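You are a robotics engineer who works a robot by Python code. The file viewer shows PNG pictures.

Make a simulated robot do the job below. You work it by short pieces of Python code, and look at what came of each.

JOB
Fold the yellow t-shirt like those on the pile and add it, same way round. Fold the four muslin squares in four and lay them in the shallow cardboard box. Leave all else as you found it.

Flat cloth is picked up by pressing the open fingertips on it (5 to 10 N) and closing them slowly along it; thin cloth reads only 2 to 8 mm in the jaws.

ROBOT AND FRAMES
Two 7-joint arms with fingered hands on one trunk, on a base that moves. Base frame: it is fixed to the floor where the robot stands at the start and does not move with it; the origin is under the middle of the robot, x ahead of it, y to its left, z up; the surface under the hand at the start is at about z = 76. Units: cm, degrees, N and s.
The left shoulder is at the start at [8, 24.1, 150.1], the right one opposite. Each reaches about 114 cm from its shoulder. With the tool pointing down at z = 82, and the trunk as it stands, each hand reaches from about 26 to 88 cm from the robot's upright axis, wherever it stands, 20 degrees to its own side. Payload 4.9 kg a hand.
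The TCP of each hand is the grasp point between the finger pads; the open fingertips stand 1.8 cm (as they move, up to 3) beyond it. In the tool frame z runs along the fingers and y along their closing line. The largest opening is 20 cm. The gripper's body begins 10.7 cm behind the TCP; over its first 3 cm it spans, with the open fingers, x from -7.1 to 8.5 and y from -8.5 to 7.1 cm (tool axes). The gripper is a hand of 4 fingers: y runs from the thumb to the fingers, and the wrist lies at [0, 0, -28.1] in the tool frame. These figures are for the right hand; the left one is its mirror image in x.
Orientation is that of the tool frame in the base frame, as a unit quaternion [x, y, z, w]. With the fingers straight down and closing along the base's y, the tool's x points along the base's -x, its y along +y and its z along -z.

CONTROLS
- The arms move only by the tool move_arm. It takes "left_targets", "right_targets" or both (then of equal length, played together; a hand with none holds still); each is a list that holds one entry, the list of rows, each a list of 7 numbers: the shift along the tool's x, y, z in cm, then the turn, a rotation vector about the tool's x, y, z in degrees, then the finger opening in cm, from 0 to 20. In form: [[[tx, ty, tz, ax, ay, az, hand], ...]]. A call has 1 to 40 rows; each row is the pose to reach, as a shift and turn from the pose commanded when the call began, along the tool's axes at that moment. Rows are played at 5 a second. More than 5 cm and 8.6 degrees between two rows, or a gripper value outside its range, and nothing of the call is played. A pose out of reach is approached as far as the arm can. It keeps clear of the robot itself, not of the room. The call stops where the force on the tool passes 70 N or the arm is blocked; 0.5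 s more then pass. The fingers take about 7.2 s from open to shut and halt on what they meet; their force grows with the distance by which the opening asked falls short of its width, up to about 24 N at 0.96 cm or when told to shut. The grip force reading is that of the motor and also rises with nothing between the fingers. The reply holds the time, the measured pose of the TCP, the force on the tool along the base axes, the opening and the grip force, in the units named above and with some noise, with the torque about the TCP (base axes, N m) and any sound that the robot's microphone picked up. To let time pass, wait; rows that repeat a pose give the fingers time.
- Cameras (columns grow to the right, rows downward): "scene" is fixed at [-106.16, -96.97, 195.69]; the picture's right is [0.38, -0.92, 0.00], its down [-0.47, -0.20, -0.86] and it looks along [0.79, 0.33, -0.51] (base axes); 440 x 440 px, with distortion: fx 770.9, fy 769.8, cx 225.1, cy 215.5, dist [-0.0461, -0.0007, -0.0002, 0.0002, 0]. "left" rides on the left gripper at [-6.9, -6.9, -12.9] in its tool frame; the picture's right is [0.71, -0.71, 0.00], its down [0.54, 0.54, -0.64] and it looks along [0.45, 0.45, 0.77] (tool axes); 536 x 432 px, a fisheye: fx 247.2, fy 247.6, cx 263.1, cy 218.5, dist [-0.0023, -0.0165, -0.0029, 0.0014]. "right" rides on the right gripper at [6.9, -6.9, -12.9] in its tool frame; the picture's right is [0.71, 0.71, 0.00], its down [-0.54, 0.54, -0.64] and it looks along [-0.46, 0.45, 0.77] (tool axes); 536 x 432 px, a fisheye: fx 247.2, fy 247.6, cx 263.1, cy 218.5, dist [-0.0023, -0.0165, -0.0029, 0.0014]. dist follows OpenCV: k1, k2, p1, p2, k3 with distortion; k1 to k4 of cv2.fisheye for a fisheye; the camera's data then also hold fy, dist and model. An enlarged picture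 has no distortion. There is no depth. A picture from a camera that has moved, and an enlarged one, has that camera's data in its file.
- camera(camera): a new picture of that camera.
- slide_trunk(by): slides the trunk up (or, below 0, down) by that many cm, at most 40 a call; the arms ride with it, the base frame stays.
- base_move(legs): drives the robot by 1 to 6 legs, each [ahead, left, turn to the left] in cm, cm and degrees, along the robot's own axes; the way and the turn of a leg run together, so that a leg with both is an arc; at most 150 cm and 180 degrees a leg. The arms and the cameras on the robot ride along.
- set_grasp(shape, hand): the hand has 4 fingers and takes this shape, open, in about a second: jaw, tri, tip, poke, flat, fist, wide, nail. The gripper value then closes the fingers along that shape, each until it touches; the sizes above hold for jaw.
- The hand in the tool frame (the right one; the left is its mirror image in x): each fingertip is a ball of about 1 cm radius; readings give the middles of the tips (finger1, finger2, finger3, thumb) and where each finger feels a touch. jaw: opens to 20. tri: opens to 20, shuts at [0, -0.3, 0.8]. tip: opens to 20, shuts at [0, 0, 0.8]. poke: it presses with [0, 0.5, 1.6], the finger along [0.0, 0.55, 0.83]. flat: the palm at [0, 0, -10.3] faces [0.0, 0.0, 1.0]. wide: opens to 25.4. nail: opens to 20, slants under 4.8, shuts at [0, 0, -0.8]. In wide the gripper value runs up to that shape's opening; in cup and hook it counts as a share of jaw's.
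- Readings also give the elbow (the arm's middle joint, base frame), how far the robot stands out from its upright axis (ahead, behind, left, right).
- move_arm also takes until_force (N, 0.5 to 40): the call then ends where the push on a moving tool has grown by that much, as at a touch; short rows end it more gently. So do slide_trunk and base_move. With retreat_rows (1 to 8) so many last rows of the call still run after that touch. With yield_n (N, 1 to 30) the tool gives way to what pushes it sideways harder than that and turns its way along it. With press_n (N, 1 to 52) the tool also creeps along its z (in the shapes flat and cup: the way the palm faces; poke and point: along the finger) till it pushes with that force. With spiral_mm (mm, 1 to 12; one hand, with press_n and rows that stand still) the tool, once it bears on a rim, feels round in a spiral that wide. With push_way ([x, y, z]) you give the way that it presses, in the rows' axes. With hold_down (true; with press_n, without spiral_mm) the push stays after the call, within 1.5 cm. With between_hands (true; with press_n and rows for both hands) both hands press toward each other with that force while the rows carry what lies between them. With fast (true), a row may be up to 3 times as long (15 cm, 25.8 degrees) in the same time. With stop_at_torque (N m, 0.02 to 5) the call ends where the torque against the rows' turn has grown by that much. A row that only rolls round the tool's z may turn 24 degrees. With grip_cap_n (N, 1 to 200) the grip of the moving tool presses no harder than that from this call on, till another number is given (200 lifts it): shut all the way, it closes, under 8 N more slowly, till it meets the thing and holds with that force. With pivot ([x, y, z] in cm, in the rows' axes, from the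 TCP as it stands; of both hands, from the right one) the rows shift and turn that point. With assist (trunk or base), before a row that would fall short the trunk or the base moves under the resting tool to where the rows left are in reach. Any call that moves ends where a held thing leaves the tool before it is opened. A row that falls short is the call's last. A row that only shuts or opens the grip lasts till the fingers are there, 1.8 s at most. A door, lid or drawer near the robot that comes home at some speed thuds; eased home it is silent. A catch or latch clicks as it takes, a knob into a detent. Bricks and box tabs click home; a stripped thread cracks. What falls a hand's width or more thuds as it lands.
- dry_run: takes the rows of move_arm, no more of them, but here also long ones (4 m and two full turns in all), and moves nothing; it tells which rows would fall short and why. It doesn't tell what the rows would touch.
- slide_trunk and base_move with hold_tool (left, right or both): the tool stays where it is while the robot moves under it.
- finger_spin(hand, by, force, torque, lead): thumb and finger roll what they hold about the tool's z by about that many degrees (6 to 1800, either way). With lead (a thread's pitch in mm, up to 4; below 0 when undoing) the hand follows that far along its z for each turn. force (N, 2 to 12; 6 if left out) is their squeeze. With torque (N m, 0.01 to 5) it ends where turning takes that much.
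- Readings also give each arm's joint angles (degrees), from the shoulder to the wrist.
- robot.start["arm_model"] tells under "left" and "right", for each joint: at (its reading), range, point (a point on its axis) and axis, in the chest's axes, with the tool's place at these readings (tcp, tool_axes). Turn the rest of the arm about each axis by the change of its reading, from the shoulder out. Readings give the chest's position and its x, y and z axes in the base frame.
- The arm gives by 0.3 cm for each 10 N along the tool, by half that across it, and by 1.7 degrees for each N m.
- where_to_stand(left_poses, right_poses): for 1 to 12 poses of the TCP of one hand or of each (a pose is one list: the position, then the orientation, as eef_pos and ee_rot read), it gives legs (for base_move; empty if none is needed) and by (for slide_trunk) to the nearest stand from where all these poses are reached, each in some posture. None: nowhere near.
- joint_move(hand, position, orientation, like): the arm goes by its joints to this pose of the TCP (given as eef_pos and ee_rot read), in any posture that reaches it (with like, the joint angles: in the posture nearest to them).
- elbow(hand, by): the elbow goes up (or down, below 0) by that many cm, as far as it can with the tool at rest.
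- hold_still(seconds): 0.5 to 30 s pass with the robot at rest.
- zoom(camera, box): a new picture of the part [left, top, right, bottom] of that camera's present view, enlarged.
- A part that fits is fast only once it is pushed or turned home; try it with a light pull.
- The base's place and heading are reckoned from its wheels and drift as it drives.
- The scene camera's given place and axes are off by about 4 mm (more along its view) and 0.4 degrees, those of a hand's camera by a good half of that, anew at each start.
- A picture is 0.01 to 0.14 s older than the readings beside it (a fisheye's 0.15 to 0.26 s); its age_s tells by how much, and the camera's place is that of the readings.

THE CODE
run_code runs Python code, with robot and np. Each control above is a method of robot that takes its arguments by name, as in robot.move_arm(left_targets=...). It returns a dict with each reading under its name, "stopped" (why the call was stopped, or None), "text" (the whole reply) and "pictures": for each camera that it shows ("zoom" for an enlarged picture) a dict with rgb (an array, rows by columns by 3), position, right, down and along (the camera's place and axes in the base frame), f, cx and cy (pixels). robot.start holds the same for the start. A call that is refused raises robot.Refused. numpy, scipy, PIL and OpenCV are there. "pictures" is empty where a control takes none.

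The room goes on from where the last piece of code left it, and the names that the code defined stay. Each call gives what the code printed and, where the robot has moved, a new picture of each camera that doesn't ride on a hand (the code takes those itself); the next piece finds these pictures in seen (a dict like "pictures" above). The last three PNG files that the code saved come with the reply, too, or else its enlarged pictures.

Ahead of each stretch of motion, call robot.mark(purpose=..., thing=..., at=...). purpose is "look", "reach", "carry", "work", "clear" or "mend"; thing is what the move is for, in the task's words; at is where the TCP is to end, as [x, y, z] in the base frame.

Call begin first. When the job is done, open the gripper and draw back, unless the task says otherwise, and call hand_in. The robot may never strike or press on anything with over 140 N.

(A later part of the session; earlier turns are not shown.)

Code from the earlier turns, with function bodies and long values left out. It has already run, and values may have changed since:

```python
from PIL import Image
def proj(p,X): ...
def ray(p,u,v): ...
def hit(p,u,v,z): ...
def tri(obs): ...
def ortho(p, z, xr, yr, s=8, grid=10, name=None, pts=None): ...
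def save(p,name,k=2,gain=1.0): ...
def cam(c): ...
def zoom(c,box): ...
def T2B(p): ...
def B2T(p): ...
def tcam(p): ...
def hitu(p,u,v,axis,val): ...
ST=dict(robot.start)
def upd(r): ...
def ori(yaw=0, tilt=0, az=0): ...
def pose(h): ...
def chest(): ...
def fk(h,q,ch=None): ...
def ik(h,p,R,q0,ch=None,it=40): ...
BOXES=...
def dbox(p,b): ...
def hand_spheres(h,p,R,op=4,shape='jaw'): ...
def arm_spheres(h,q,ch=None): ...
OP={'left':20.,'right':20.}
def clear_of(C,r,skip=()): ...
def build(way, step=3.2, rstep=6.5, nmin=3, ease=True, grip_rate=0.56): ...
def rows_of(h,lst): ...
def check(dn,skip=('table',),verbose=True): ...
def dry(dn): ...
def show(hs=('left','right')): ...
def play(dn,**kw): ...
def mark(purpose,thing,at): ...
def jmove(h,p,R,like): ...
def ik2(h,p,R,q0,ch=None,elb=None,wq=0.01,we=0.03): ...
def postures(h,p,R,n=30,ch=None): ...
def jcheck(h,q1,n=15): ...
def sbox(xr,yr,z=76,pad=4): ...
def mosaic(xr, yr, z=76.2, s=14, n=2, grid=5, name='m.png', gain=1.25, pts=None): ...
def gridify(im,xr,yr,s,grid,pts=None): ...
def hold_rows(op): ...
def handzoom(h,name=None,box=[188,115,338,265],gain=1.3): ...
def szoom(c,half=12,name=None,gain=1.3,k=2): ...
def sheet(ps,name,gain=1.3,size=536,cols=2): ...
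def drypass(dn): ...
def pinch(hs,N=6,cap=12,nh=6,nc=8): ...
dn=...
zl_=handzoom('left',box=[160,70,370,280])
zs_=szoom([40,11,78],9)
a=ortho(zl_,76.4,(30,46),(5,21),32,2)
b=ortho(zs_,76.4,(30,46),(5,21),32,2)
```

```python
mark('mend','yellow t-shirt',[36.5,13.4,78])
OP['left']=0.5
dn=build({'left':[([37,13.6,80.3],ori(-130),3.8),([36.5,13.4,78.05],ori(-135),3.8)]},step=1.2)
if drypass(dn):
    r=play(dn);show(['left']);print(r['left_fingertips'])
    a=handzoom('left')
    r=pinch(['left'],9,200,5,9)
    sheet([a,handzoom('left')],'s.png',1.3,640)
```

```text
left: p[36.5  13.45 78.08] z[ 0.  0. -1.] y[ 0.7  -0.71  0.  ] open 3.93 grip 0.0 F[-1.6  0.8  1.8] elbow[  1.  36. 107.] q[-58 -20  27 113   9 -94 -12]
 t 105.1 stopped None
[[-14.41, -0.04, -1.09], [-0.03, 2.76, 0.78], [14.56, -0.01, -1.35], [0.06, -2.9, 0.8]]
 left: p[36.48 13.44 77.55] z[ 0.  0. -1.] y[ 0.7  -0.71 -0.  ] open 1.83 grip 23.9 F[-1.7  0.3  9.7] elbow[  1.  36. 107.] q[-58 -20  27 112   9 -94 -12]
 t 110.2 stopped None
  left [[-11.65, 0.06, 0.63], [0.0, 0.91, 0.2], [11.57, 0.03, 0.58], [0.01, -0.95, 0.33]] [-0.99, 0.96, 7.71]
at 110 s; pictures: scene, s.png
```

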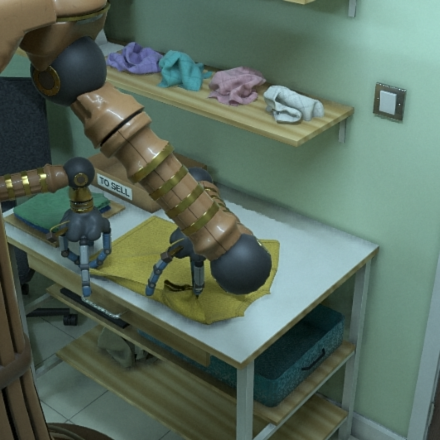

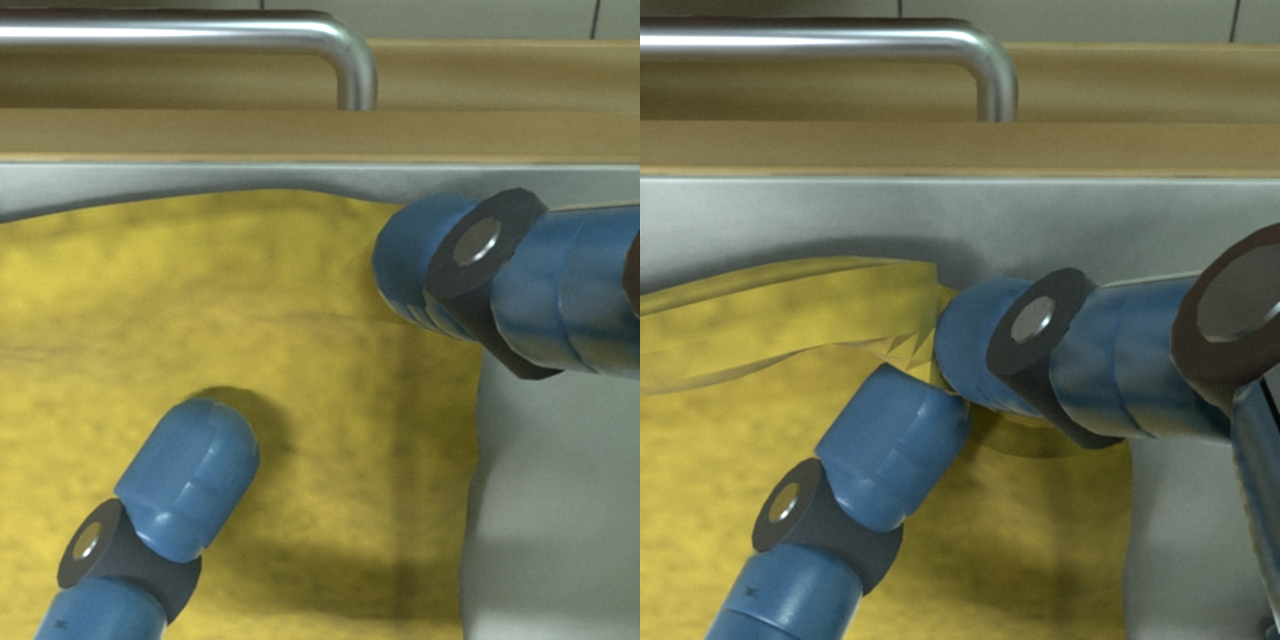

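```python
mark('work','yellow t-shirt',[54,-20.7,80.3])
dn=build({'left':[([37,13.5,79.8],ori(-130),None),([40,13.7,81],ori(-95,12,180),None),([43,14,80.3],ori(-62,28,-150),None),([44.3,14.2,79.6],ori(-45,38,-135),None)],
          'right':[([42,-21.4,84],None,None),([45.5,-21.2,83.5],None,None),([51,-20.9,81.8],None,None),([54,-20.7,80.3],None,None)]},step=2.0)
check(dn)
if drypass(dn):
    r=play(dn);show()
    sheet([handzoom('left',box=[160,70,370,280]),handzoom('right',box=[130,30,400,300]),szoom([44,11,78],9),szoom([50,-10,78],28)],'s.png')
    raw=mosaic((30,88),(-42,22),76.5,15,2)
```

```text
check left hand (1.0, 'pile', 9) arm (12.7, 'shelf', 14) ikerr 3.2 q [ -19.    8.   24.   83.   23. -114.   46.]
 check right hand (11.8, 'shelf', 17) arm (12.0, 'shelf', 17) ikerr 0 q [  61.   44. -108.   96.   42.  -82.   -1.]
 rows 18 hand-hand (9.3, 6)
DRY: left hand would fall short: row 13, 14, 15, 16, 17, 18 (row 13: joint 1, 6 at its end (1 is at the shoulder); short by 0.7 cm and 8.0 degrees; another posture of the arm reaches the last pose; with assist the robot looks for a place from which the rows are in reach)
left fingertips at the last pose, as now bent (base frame): [[51.8, -9.2, 78.8], [47.0, 1.5, 78.5], [40.6, 11.2, 78.7], [45.7, 0.7, 79.6]]
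right fingertips at the last pose, as now bent (base frame): [[40.2, -25.0, 79.7], [46.8, -34.5, 79.9], [52.2, -45.4, 79.8], [45.2, -35.4, 79.8]]
at 110 s; pictures: scene
```

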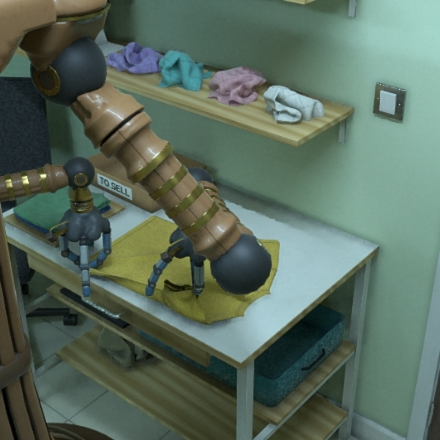

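```python
for tl in [32,28,24,20,15]:
    dn=build({'left':[([37,13.5,79.8],ori(-130),None),([40,13.7,81],ori(-95,tl*0.3,180),None),([43,14,80.4],ori(-62,tl*0.7,-150),None),([44.3,14.2,79.8],ori(-45,tl,-135),None)],
          'right':[([42,-21.4,84],None,None),([45.5,-21.2,83.5],None,None),([51,-20.9,81.8],None,None),([54,-20.7,80.3],None,None)]},step=2.0)
    if dry(dn).startswith('every'):break
print(tl);check(dn)
if drypass(dn):
    r=play(dn);show()
    sheet([handzoom('left',box=[160,70,370,280]),handzoom('right',box=[130,30,400,300]),szoom([44,11,78],9),szoom([50,-10,78],28)],'s.png')
    raw=mosaic((30,88),(-42,22),76.5,15,2)
```

```text
32
 check left hand (1.1, 'pile', 9) arm (13.4, 'shelf', 15) ikerr 1.3 q [ -34.    5.   37.   88.   20. -114.   47.]
 check right hand (11.8, 'shelf', 17) arm (12.0, 'shelf', 17) ikerr 0 q [  61.   44. -108.   96.   42.  -82.   -1.]
 rows 18 hand-hand (9.2, 6)
 left: p[44.29 14.28 79.47] z[-0.37 -0.38 -0.85] y[ 0.6   0.6  -0.53] open 1.8 grip 23.9 F[-1.3 -0.2  0.8] elbow[ 13.  23. 106.] q[ -28    4   31   89   21 -115   48]
 right: p[ 54.   -20.67  80.28] z[-0.  0. -1.] y[ 0.68  0.73 -0.  ] open 1.35 grip 11.8 F[-1.8  0.1  0.8] elbow[ 24. -48. 117.] q[  61   44 -108   97   42  -83    0]
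 t 114.3 stopped None
at 115 s; pictures: scene, s.png, m.png
```

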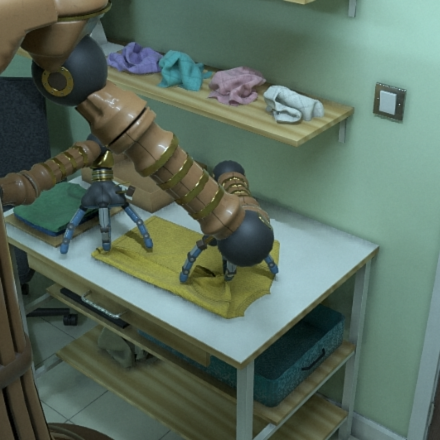

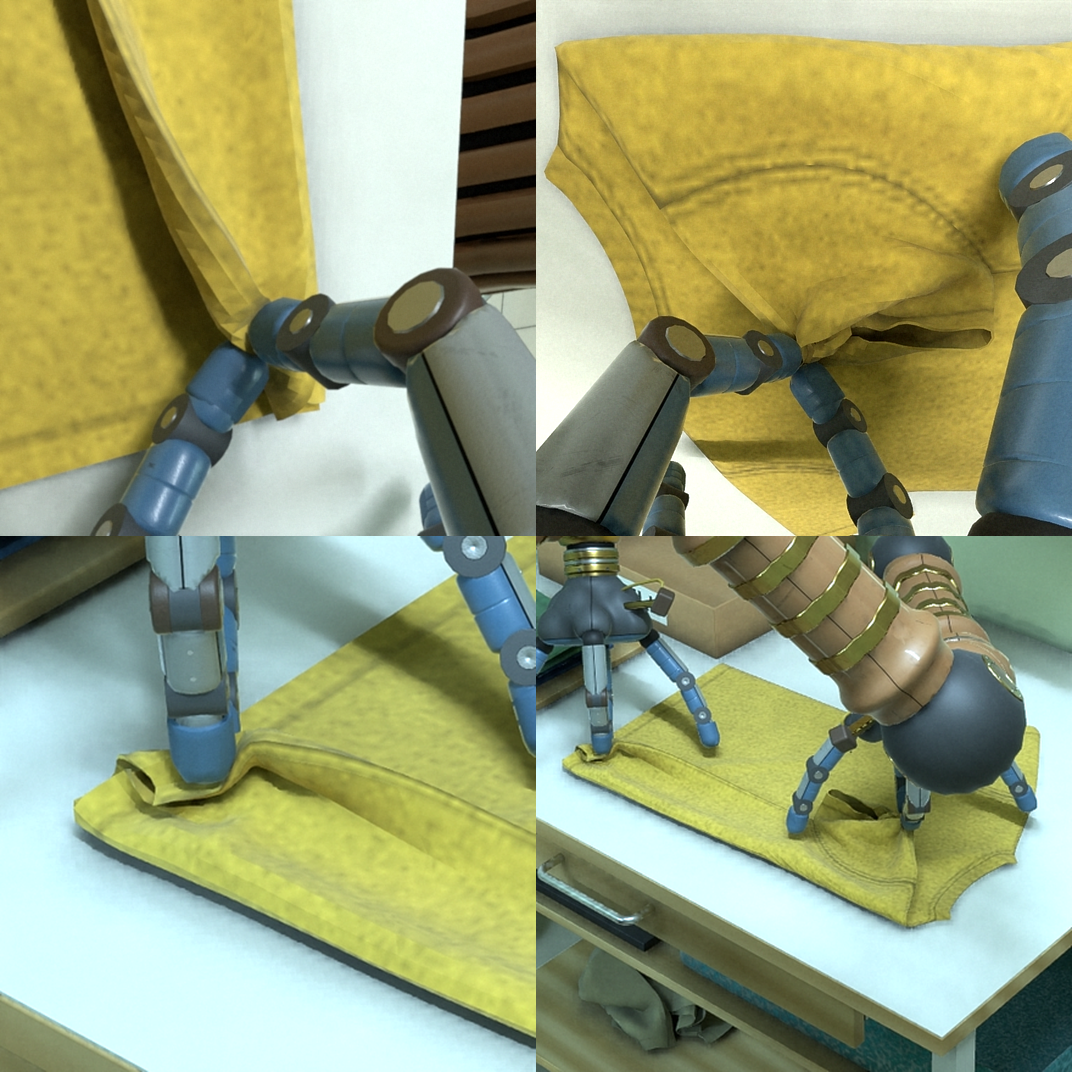

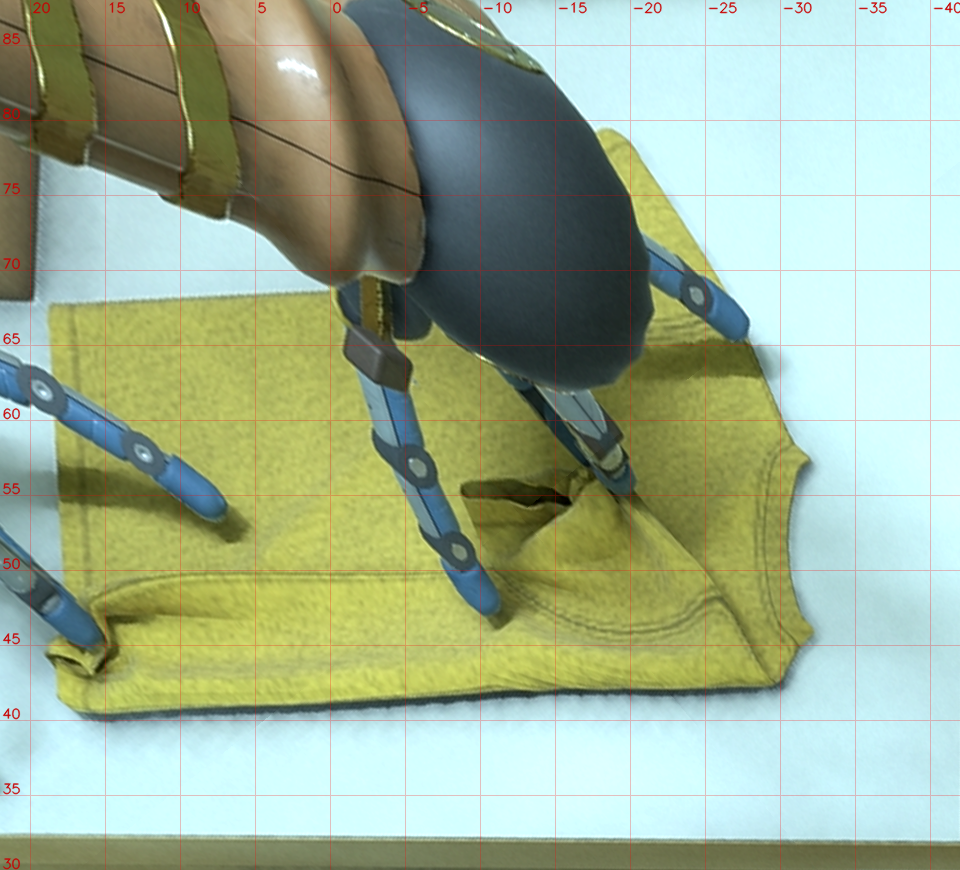

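```python
mark('clear','yellow t-shirt',[57,-20,84])
dn=build({'left':[([45,14.6,79.8],None,2.0),([46,15.2,80.3],None,3.8),([49,16,84.5],ori(-60,12,-135),3.8)],
          'right':[([55.3,-20.4,79.2],None,1.4),([55.5,-20.3,79.0],None,3.8),([56.5,-20,84],None,3.8)]},step=2.0,grip_rate=0.5)
check(dn)
if drypass(dn):
    r=play(dn);show()
    sheet([handzoom('left',box=[160,70,370,280]),handzoom('right',box=[130,30,400,300]),szoom([44,11,78],9),szoom([50,-10,78],28)],'s.png')
    raw=mosaic((30,88),(-42,22),76.5,15,2)
```

```text
check left hand (2.2, 'pile', 11) arm (11.5, 'shelf', 11) ikerr 1.4 q [ -18.    3.   13.  102.    9. -112.   38.]
 check right hand (8.6, 'shelf', 14) arm (8.8, 'shelf', 14) ikerr 0 q [  57.   46. -103.   97.   45.  -86.   -0.]
 rows 15 hand-hand (15.5, 14)
 left: p[48.99 15.89 84.51] z[-0.15 -0.14 -0.98] y[ 0.85  0.48 -0.2 ] open 3.72 grip 0.0 F[-1.7  1.1 -0.9] elbow[ 12.  24. 106.] q[   0    2   -5  102   10 -112   38]
 right: p[ 56.49 -19.99  84.01] z[-0.  0. -1.] y[ 0.68  0.73 -0.  ] open 3.96 grip 0.1 F[ 0.6 -1.   0.8] elbow[ 26. -48. 118.] q[  58   45 -103   97   44  -86    0]
 t 118.1 stopped None
at 118 s; pictures: scene, s.png, m.png
```

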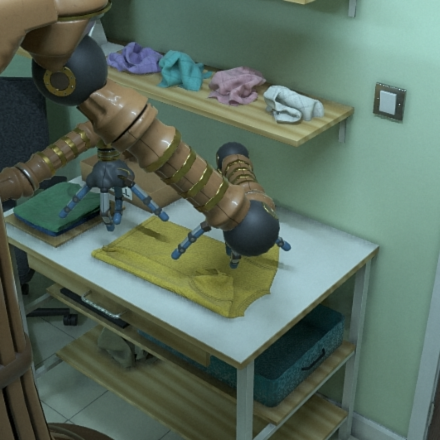

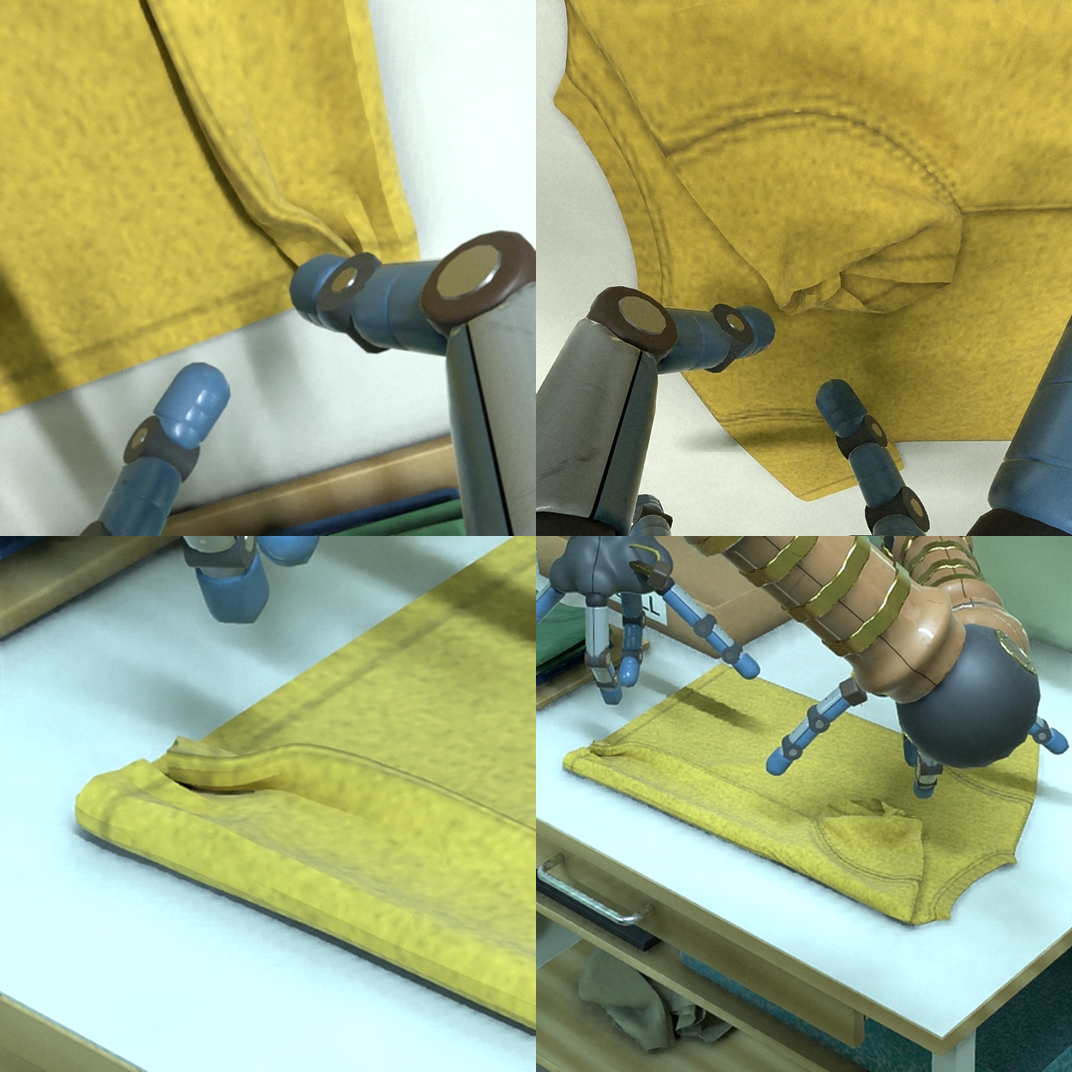

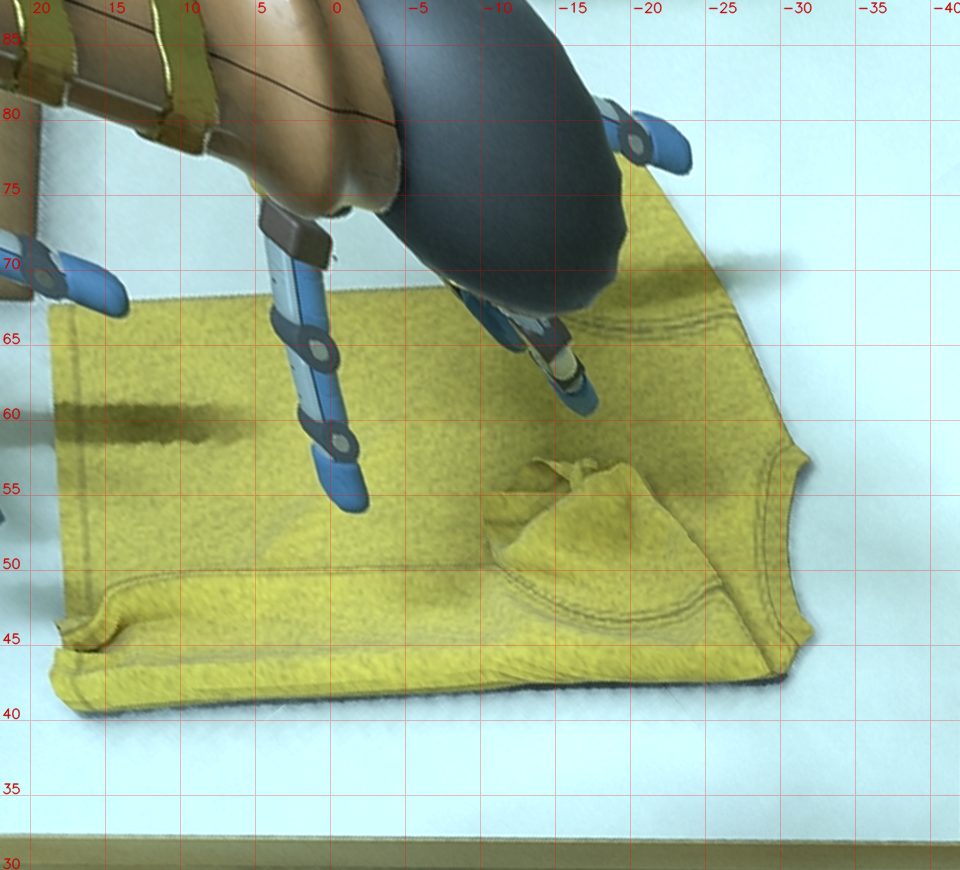

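```python
BOXES['boxR']=([68.7,20.0,76],[94.5,20.9,83.1])
def hand_spheres(h,p,R,op=4,shape='jaw'):
    sx=1 if h=='right' else -1
    L=[([0,0,-28.1],4.2),([0,0,-24],4),([0,0,-20],3.8),([0,0,-16],5),([6.9*sx,-6.9,-13.5],2.0),([5*sx,-5,-15.5],1.5)]
    for k,d in enumerate([(1,0),(0,1),(-1,0),(0,-1)]):
        d=np.array(d,float);rt=1+op/2;zt=0.8;rk=5.75+op*0.16;zk=-4.3
        if op<0.3: zt=0.3
        if shape=='tip' and k in(0,2): rt,zt,rk,zk=(14.6,-1.2,10,-6) if op>0.3 else (11.6,0.6,8.8,-4.5)
        for rr,zz,s in[(4.5,-13,2.6),(5.2,-10.5,1.3),((5.2+rk)/2,(zk-10.5)/2,1.2),(rk,zk,1.25),((rk+rt)/2,(zt+zk)/2,1.15),(rt,zt,1.0)]:
            L.append(([d[0]*rr,d[1]*rr,zz],s))
    return p+R.apply([l[0] for l in L]),np.array([l[1] for l in L])
mark('reach','yellow t-shirt',[75.7,-18,79])
r=upd(robot.slide_trunk(by=-12,hold_tool='both'));show()
dn=build({'left':[([58,14.5,82],ori(-63,5,25),None),([63,14.6,80.3],ori(-65,3,25),None),([65.2,14.6,79.6],ori(-65),None)],
          'right':[([64,-19,82.5],ori(-75,12,0),None),([72,-18.3,80.3],ori(-98,10,-10),None),([75.6,-18,79.3],ori(-101.5,2,-11),None)]},step=2.5)
check(dn);print(dry(dn))
```

```text
left: p[48.98 15.92 84.54] z[-0.15 -0.14 -0.98] y[ 0.85  0.48 -0.2 ] open 3.72 grip 0.0 F[-0.7  0.5  0.4] elbow[ 12.  24. 103.] q[   1    3   -7  105   10 -115   39]
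 right: p[ 56.47 -20.03  84.03] z[-0.  0. -1.] y[ 0.68  0.73 -0.  ] open 3.96 grip 0.1 F[0.  0.  0.5] elbow[ 27. -49. 116.] q[  58   47 -102  100   45  -88    1]
 t 119.1 stopped None
 check left hand (1.2, 'pile', 10) arm (3.0, 'shelf', 12) ikerr 0 q [ -2.  19. -10.  78.   3. -97.  37.]
 check right hand (1.4, 'shelf', 10) arm (0.0, 'shelf', 12) ikerr 0 q [ 25.  46. -70.  56.  43. -78.  40.]
 rows 13 hand-hand (3.5, 8)
every row is in reach
left fingertips at the last pose, as now bent (base frame): [[68.9, -18.8, 80.9], [69.6, -3.9, 78.7], [64.5, 10.1, 80.8], [63.8, -4.8, 78.7]]
right fingertips at the last pose, as now bent (base frame): [[74.3, -25.5, 80.5], [70.1, -39.8, 78.5], [60.8, -51.1, 80.4], [65.1, -37.1, 78.3]]
at 119 s; pictures: scene
```

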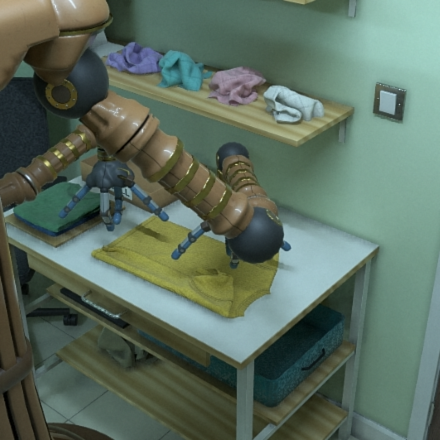

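```python
print(r['text'][:300], ST['chest position'])
dn=build({'left':[([58,14.5,82],ori(-63,5,25),None),([63,14.6,80.3],ori(-65,3,25),None)],
          'right':[([61,-19.5,83],ori(-65,8,0),None),([66,-19,81.5],ori(-88,12,-5),None)]},step=2.5)
check(dn)
if drypass(dn):
    r=play(dn);show()
    r=upd(robot.slide_trunk(by=-10,hold_tool='both'));show();print(ST['chest position'])
    dn=build({'left':[([64.3,14.6,79.9],ori(-65,1,25),None),([65.2,14.6,79.6],ori(-65),None)],
          'right':[([72,-18.3,80.3],ori(-98,8,-10),None),([75.6,-18,79.3],ori(-101.5,1,-11),None)]},step=2.5)
    check(dn);print(dry(dn))
```

```text
time: 119.1
left_eef_pos: [51.48, 1.53, 84.54]
left_ee_rot: [0.615, 0.782, -0.095, -0.041]
left_ft_force: [-0.5, 0.7, 0.4]
left_wrist_torque: [-0.08, -0.05, -0.05]
left_opening: 3.72
left_finger_force: 0.0
left_shape: tip
left_fingertips: [[-14.56, 0.07, -1.29], [0.08, 2.91, 0.85], [14.59, 0.02, -1. [-1.42, 0.53, 147.85]
 check left hand (1.3, 'pile', 8) arm (5.1, 'shelf', 9) ikerr 0 q [ -2.  15. -11.  85.   1. -97.  38.]
 check right hand (5.9, 'shelf', 9) arm (6.1, 'shelf', 9) ikerr 0 q [ 51.  36. -89.  90.  28. -82.  36.]
 rows 10 hand-hand (4.9, 9)
 left: p[63.   14.57 80.27] z[ 0.04  0.02 -1.  ] y[0.91 0.42 0.05] open 3.72 grip 0.1 F[-1.5  1.4  0.7] elbow[ 21.  23. 105.] q[ -2  14 -10  86   1 -97  37]
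 right: p[ 66.   -18.94  81.44] z[ 0.2  -0.01 -0.98] y[0.98 0.04 0.2 ] open 3.96 grip 0.1 F[ 0.2 -0.5  1.2] elbow[ 26. -42. 112.] q[ 51  36 -89  90  28 -82  36]
 t 121.5 stopped None
 left: p[63.02 14.57 80.3 ] z[ 0.05  0.02 -1.  ] y[0.91 0.42 0.05] open 3.72 grip 0.0 F[-1.2  1.   0.9] elbow[23. 23. 96.] q[  -2   17  -10   97    1 -110   37]
 right: p[ 66.03 -18.93  81.5 ] z[ 0.21 -0.02 -0.98] y[0.98 0.04 0.2 ] open 3.96 grip 0.1 F[ 0.1 -0.8  0.8] elbow[ 28. -44. 104.] q[ 51  40 -85 101  32 -93  39]
 t 123.4 stopped None
[-1.35, 0.52, 137.88]
 check left hand (1.2, 'pile', 0) arm (3.0, 'shelf', 5) ikerr 0 q [  -3.   21.   -9.   89.    3. -110.   37.]
 check right hand (1.3, 'shelf', 3) arm (1.4, 'shelf', 5) ikerr 0 q [ 29.  49. -69.  69.  44. -90.  43.]
 rows 6 hand-hand (3.4, 1)
every row is in reach
left fingertips at the last pose, as now bent (base frame): [[68.9, -18.7, 80.8], [69.5, -3.8, 78.7], [64.5, 10.1, 80.8], [63.8, -4.7, 78.7]]
right fingertips at the last pose, as now bent (base frame): [[74.3, -25.6, 80.6], [70.1, -39.8, 78.5], [60.7, -51.2, 80.4], [65.0, -37.2, 78.4]]
at 123 s; pictures: scene
```

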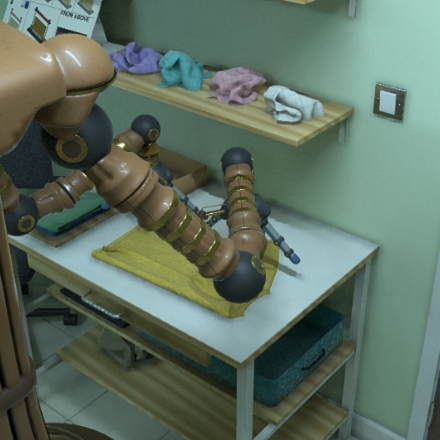

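```python
z=zoom('scene',[0,0,110,110]);save(z,'z.png',2.2,1.25)
Lp,Rp=tcam(cam('left')),tcam(cam('right'))
a=ortho(Lp,76.4,(55,85),(-2,28),18,2);b=ortho(Rp,76.4,(55,85),(-32,-2),18,2)
Image.fromarray(np.hstack([a,b])).save('o.png')
Image.fromarray(np.hstack([Lp['rgb'],Rp['rgb']])).save('h.png')
```

```text
at 123 s; pictures: z.png, o.png, h.png
```

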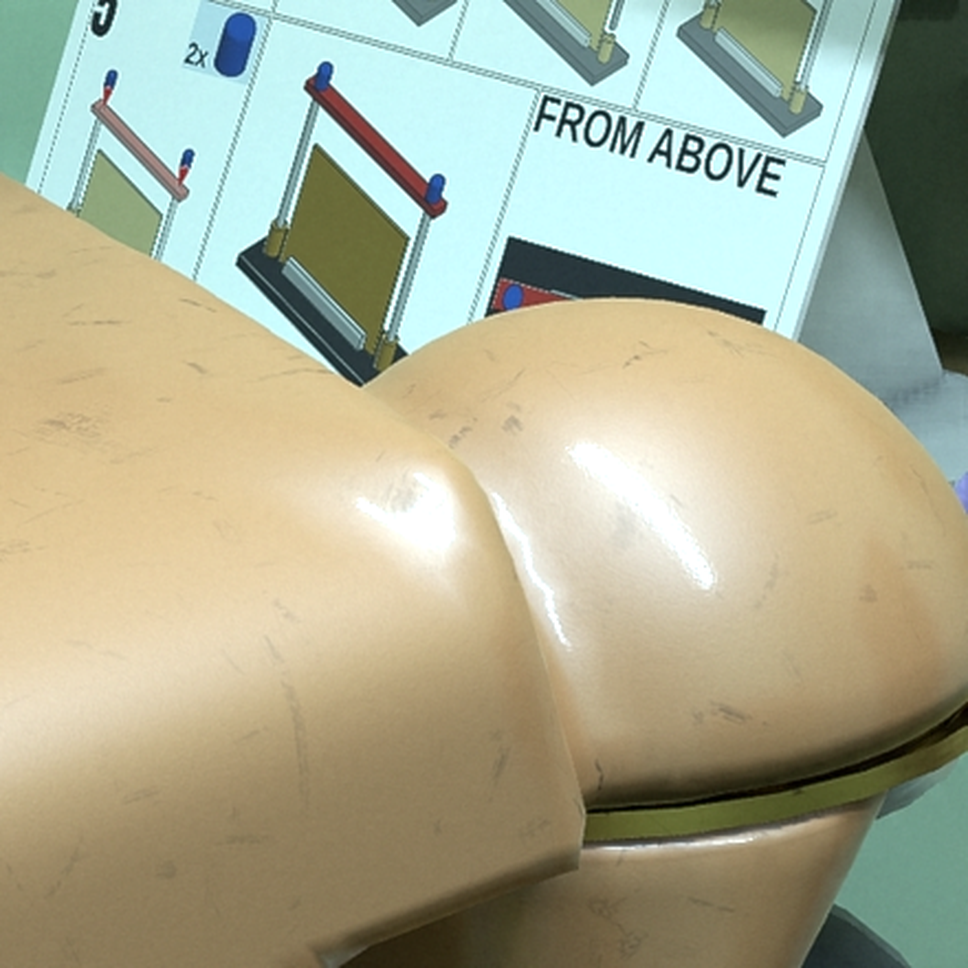

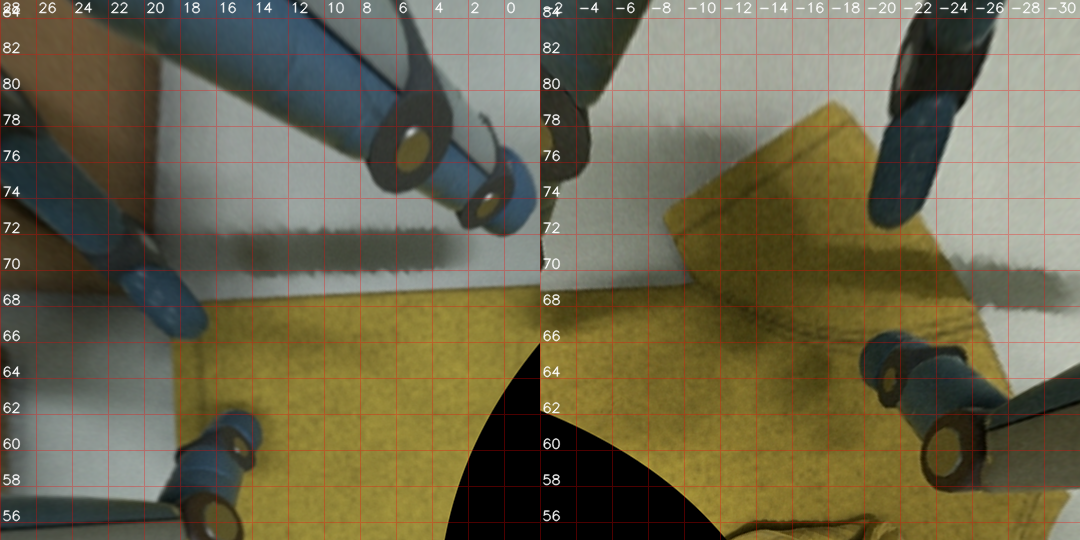

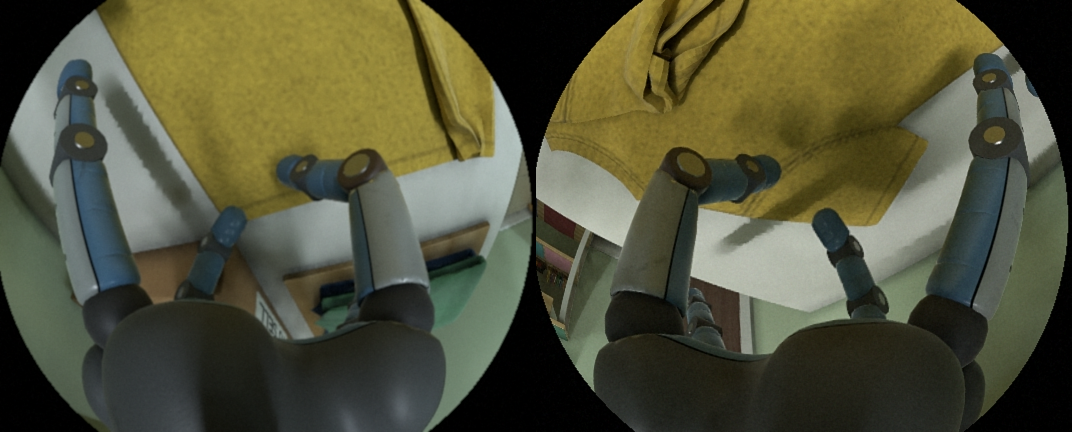

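```python
dn=build({'left':[([64.2,14.6,79.6],ori(-65,1,25),None),([64.8,14.6,79.0],ori(-65),None),([64.8,14.6,78.1],ori(-65),None)],
          'right':[([72,-18,79.8],ori(-98,8,-10),3.8),([75.0,-17.6,78.9],ori(-101.5,2,-11),3.8),([75.1,-17.6,78.1],ori(-101.5),3.8)]},step=1.8)
check(dn)
if drypass(dn):
    r=play(dn);show()
    a,b=handzoom('left'),handzoom('right')
    if not r['stopped']:
        r=pinch(['left','right'],9,200,5,9)
    sheet([a,b,handzoom('left'),handzoom('right')],'s.png',1.3,536)
```

```text
check left hand (1.2, 'pile', 0) arm (3.7, 'shelf', 5) ikerr 0 q [  -3.   20.   -9.   88.    3. -108.   37.]
 check right hand (1.7, 'shelf', 4) arm (1.8, 'shelf', 5) ikerr 0 q [ 28.  49. -69.  67.  45. -89.  43.]
 rows 8 hand-hand (3.2, 2)
 left: p[64.83 14.61 78.1 ] z[-0.  0. -1.] y[0.91 0.42 0.  ] open 3.75 grip 0.0 F[-1.5 -0.3  2.6] elbow[25. 23. 97.] q[  -3   20   -9   89    3 -108   37]
 right: p[ 75.09 -17.59  78.1 ] z[-0.  0. -1.] y[ 0.98 -0.2  -0.  ] open 3.96 grip 0.0 F[-0.2 -0.1  2.9] elbow[ 38. -37. 109.] q[ 29  48 -69  69  44 -90  43]
 t 125.4 stopped None
 left: p[64.82 14.61 77.53] z[-0.  0. -1.] y[0.91 0.42 0.  ] open 1.98 grip 23.5 F[-1.5  1.   7.9] elbow[25. 23. 97.] q[  -3   20   -9   88    3 -108   37]
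 right: p[ 75.07 -17.61  77.6 ] z[-0.  0. -1.] y[ 0.98 -0.2  -0.  ] open 1.77 grip 23.8 F[0.4 1.1 8.9] elbow[ 38. -37. 109.] q[ 28  48 -69  68  44 -90  43]
 t 131.0 stopped None
  left [[-12.8, 0.02, 0.09], [-0.01, 0.88, 0.14], [12.23, -0.01, 0.36], [0.04, -0.99, 0.22]] [-1.88, 0.51, 7.73]
  right [[11.59, -0.06, 0.53], [-0.05, 0.91, 0.19], [-11.6, -0.03, 0.6], [-0.04, -0.93, 0.3]] [0.32, 0.25, 7.88]
at 131 s; pictures: scene, s.png
```

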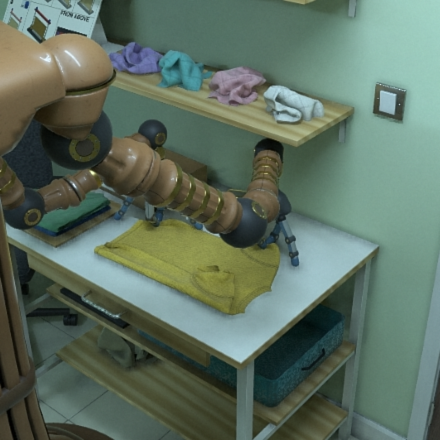

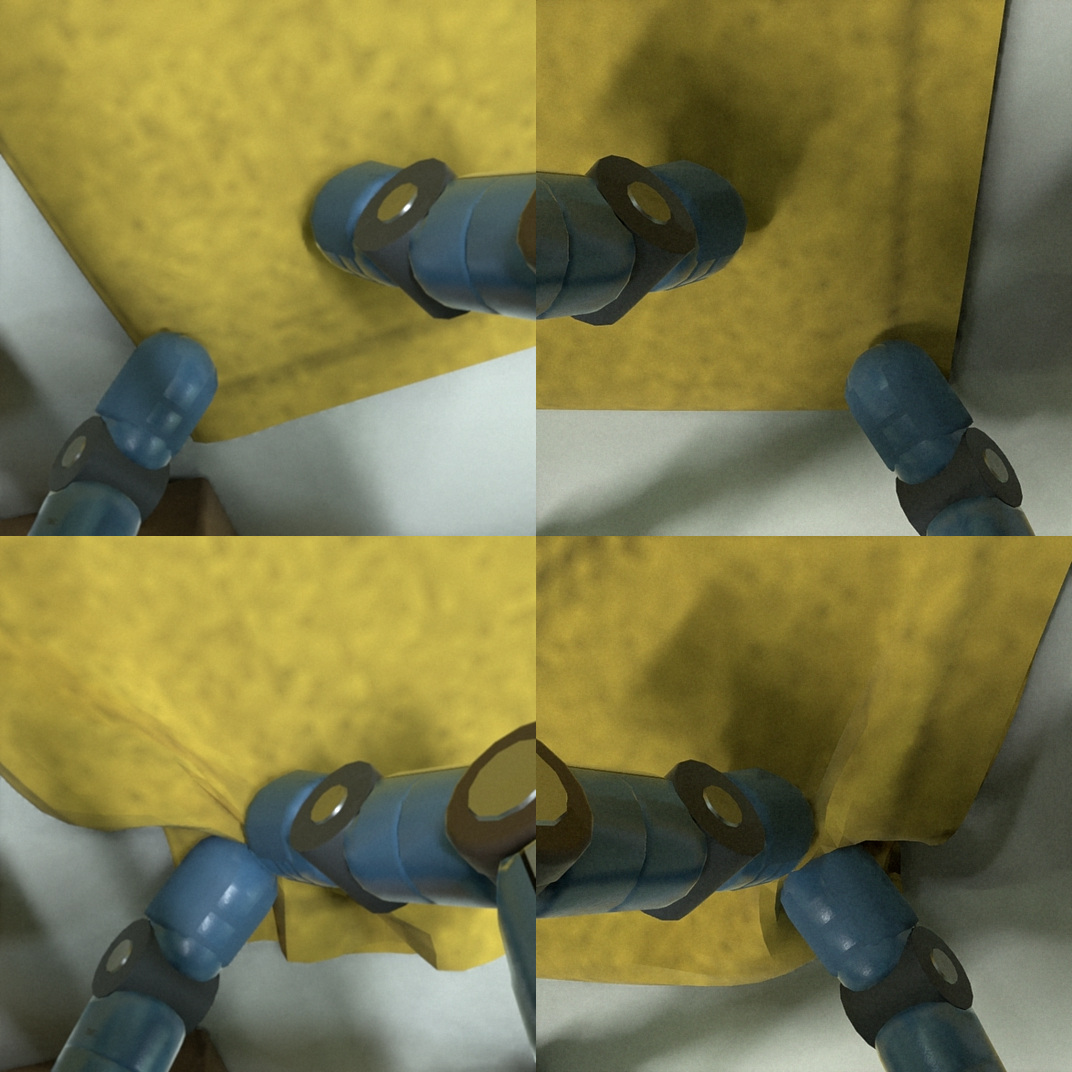

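```python
mark('work','yellow t-shirt',[51,-19,81])
dn=build({'left':[([64.4,14.6,79.3],ori(-66,5,24),None),([63,14.6,80.4],ori(-74,15,16),None),([61,14.5,80.8],ori(-88,28,2),None),([59,14.4,80.6],ori(-103,40,-13),None),([57.8,14.3,80.0],ori(-113,46,-23),None)],
          'right':[([74.3,-17.6,79.3],ori(-101,8,-11),None),([70.5,-17.8,82],ori(-97,22,-7),None),([63,-18.2,83.3],ori(-92,34,-2),None),([56,-18.6,82.8],ori(-86,42,4),None),([51.5,-18.8,81.5],ori(-81,46,9),None)]},step=2.0)
check(dn)
if drypass(dn):
    r=play(dn);show()
    sheet([handzoom('left',box=[130,30,400,300]),handzoom('right',box=[130,30,400,300]),szoom([56,12,78],12),szoom([52,-10,78],30)],'s.png')
    raw=mosaic((30,88),(-42,22),76.8,15,2)
```

```text
check left hand (1.8, 'boxR', 0) arm (4.9, 'shelf', 0) ikerr 0 q [  2. -15.  -5. 119.  15. -61. -23.]
 check right hand (2.0, 'shelf', 1) arm (2.2, 'shelf', 1) ikerr 0 q [  98.   46. -140.  128.   -8.  -59.   53.]
 rows 16 hand-hand (8.0, 9)
 left: p[57.8  14.37 79.62] z[ 0.66 -0.28 -0.7 ] y[ 0.64 -0.27  0.72] open 1.77 grip 24.2 F[-2.4  2.6  2.1] elbow[-2. 24. 94.] q[  1 -16  -3 119  16 -60 -23]
 right: p[ 51.48 -18.78  81.1 ] z[ 0.71  0.11 -0.69] y[0.69 0.11 0.72] open 1.71 grip 24.1 F[ 1.5 -2.9  3.1] elbow[  9. -56. 107.] q[  89   50 -140  128  -10  -61   63]
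 t 134.6 stopped None
at 135 s; pictures: scene, s.png, m.png
```

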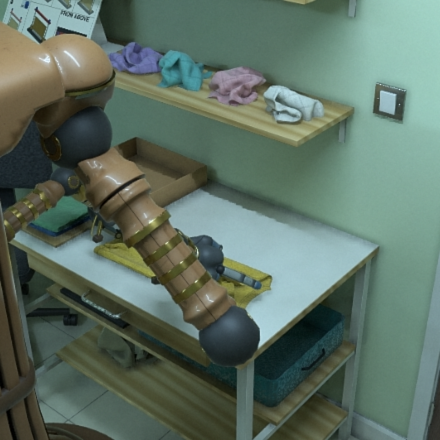

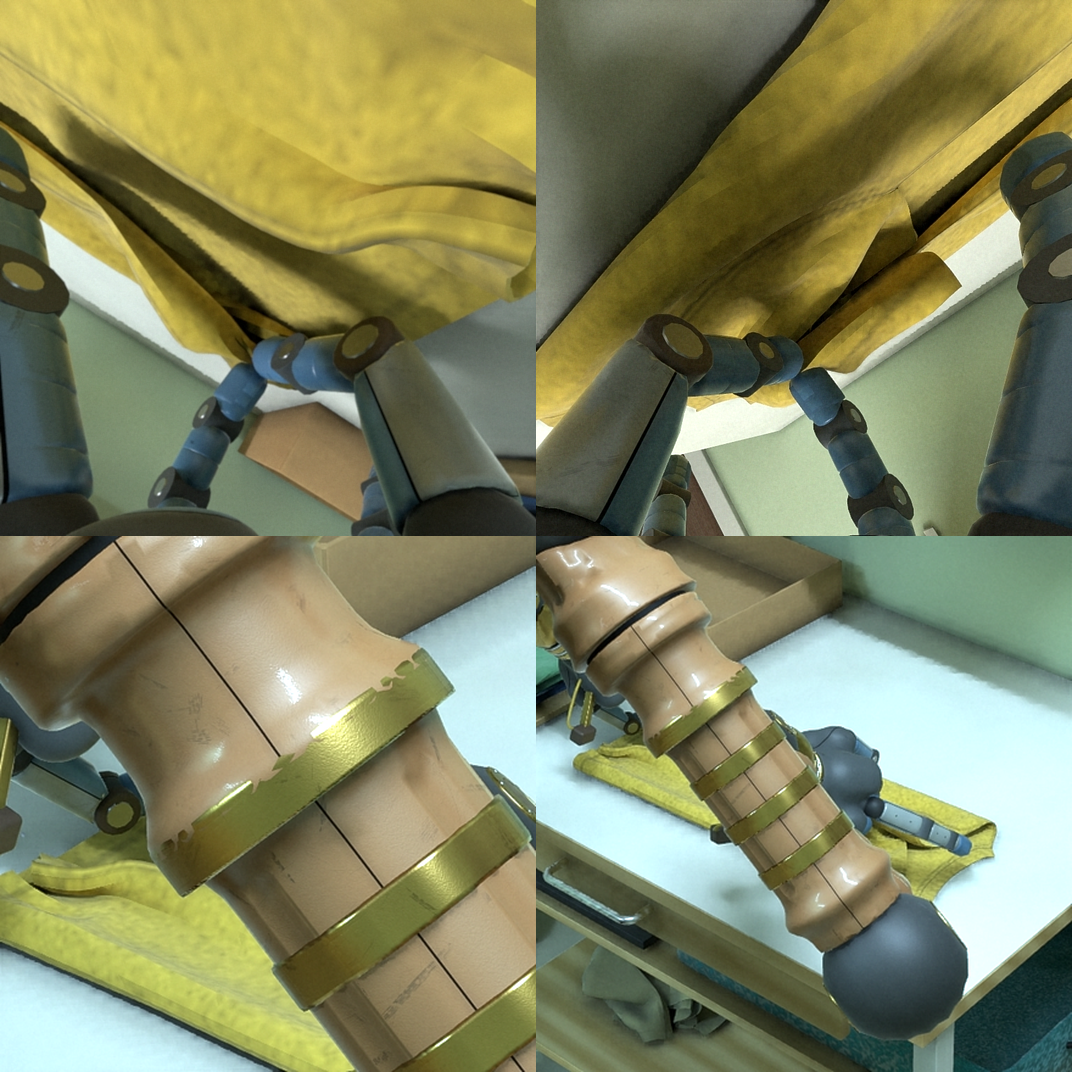

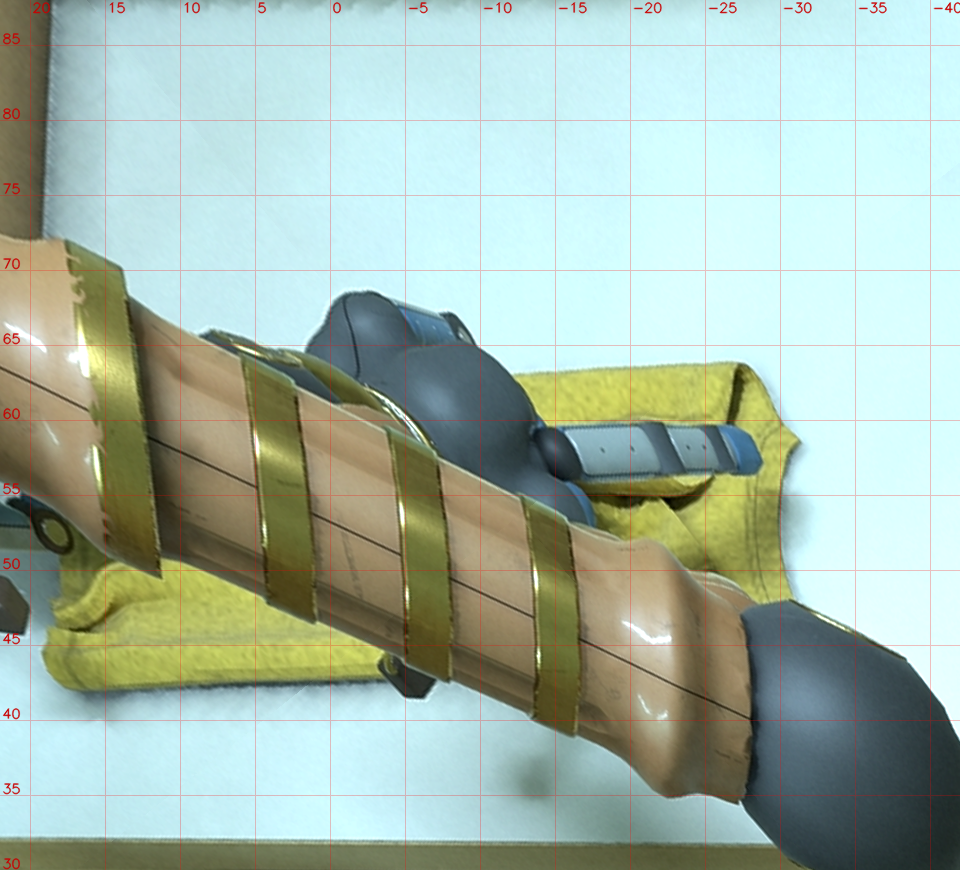

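```python
mark('clear','yellow t-shirt',[46,-19,88])
dn=build({'left':[([57.6,14.3,80.1],None,1.8),([57.0,14.5,81.0],None,3.8),([53,15,87],ori(-113,30,-23),3.8)],
          'right':[([50.6,-18.8,80.8],None,1.8),([49.8,-18.9,81.3],None,3.8),([47,-19.5,88],ori(-81,28,9),3.8)]},step=2.2,grip_rate=0.5)
check(dn)
if drypass(dn):
    r=play(dn);show()
    Lp,Rp=tcam(cam('left')),tcam(cam('right'))
    a=ortho(Lp,77,(35,70),(-38,24),14,5);b=ortho(Rp,77,(35,70),(-38,24),14,5)
    Image.fromarray(np.vstack([a,b])).save('o.png')
    Image.fromarray(np.hstack([Lp['rgb'],Rp['rgb']])).save('h.png')
    szoom([52,-8,78],30,'z.png')
```

```text
check left hand (0.9, 'pile', 1) arm (15.5, 'pile', 0) ikerr 0 q [ -0.  -9.  -6. 131.   7. -93. -15.]
 check right hand (24.5, 'shelf', 12) arm (20.4, 'table', 2) ikerr 0 q [  82.   55. -125.  139.   20.  -82.   57.]
 rows 13 hand-hand (4.6, 1)
 left: p[52.89 15.02 87.03] z[ 0.46 -0.2  -0.86] y[ 0.8  -0.34  0.5 ] open 3.84 grip 0.1 F[-1.5  2.   0. ] elbow[ 3. 24. 93.] q[ -1 -10  -5 131   8 -93 -15]
 right: p[ 46.91 -19.47  88.03] z[ 0.46  0.08 -0.88] y[0.87 0.14 0.47] open 3.78 grip 0.1 F[ 1.1 -2.2  1.6] elbow[ 14. -58. 110.] q[  82   54 -125  140   19  -82   56]
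 t 137.9 stopped None
at 138 s; pictures: scene, o.png, h.png, z.png
```

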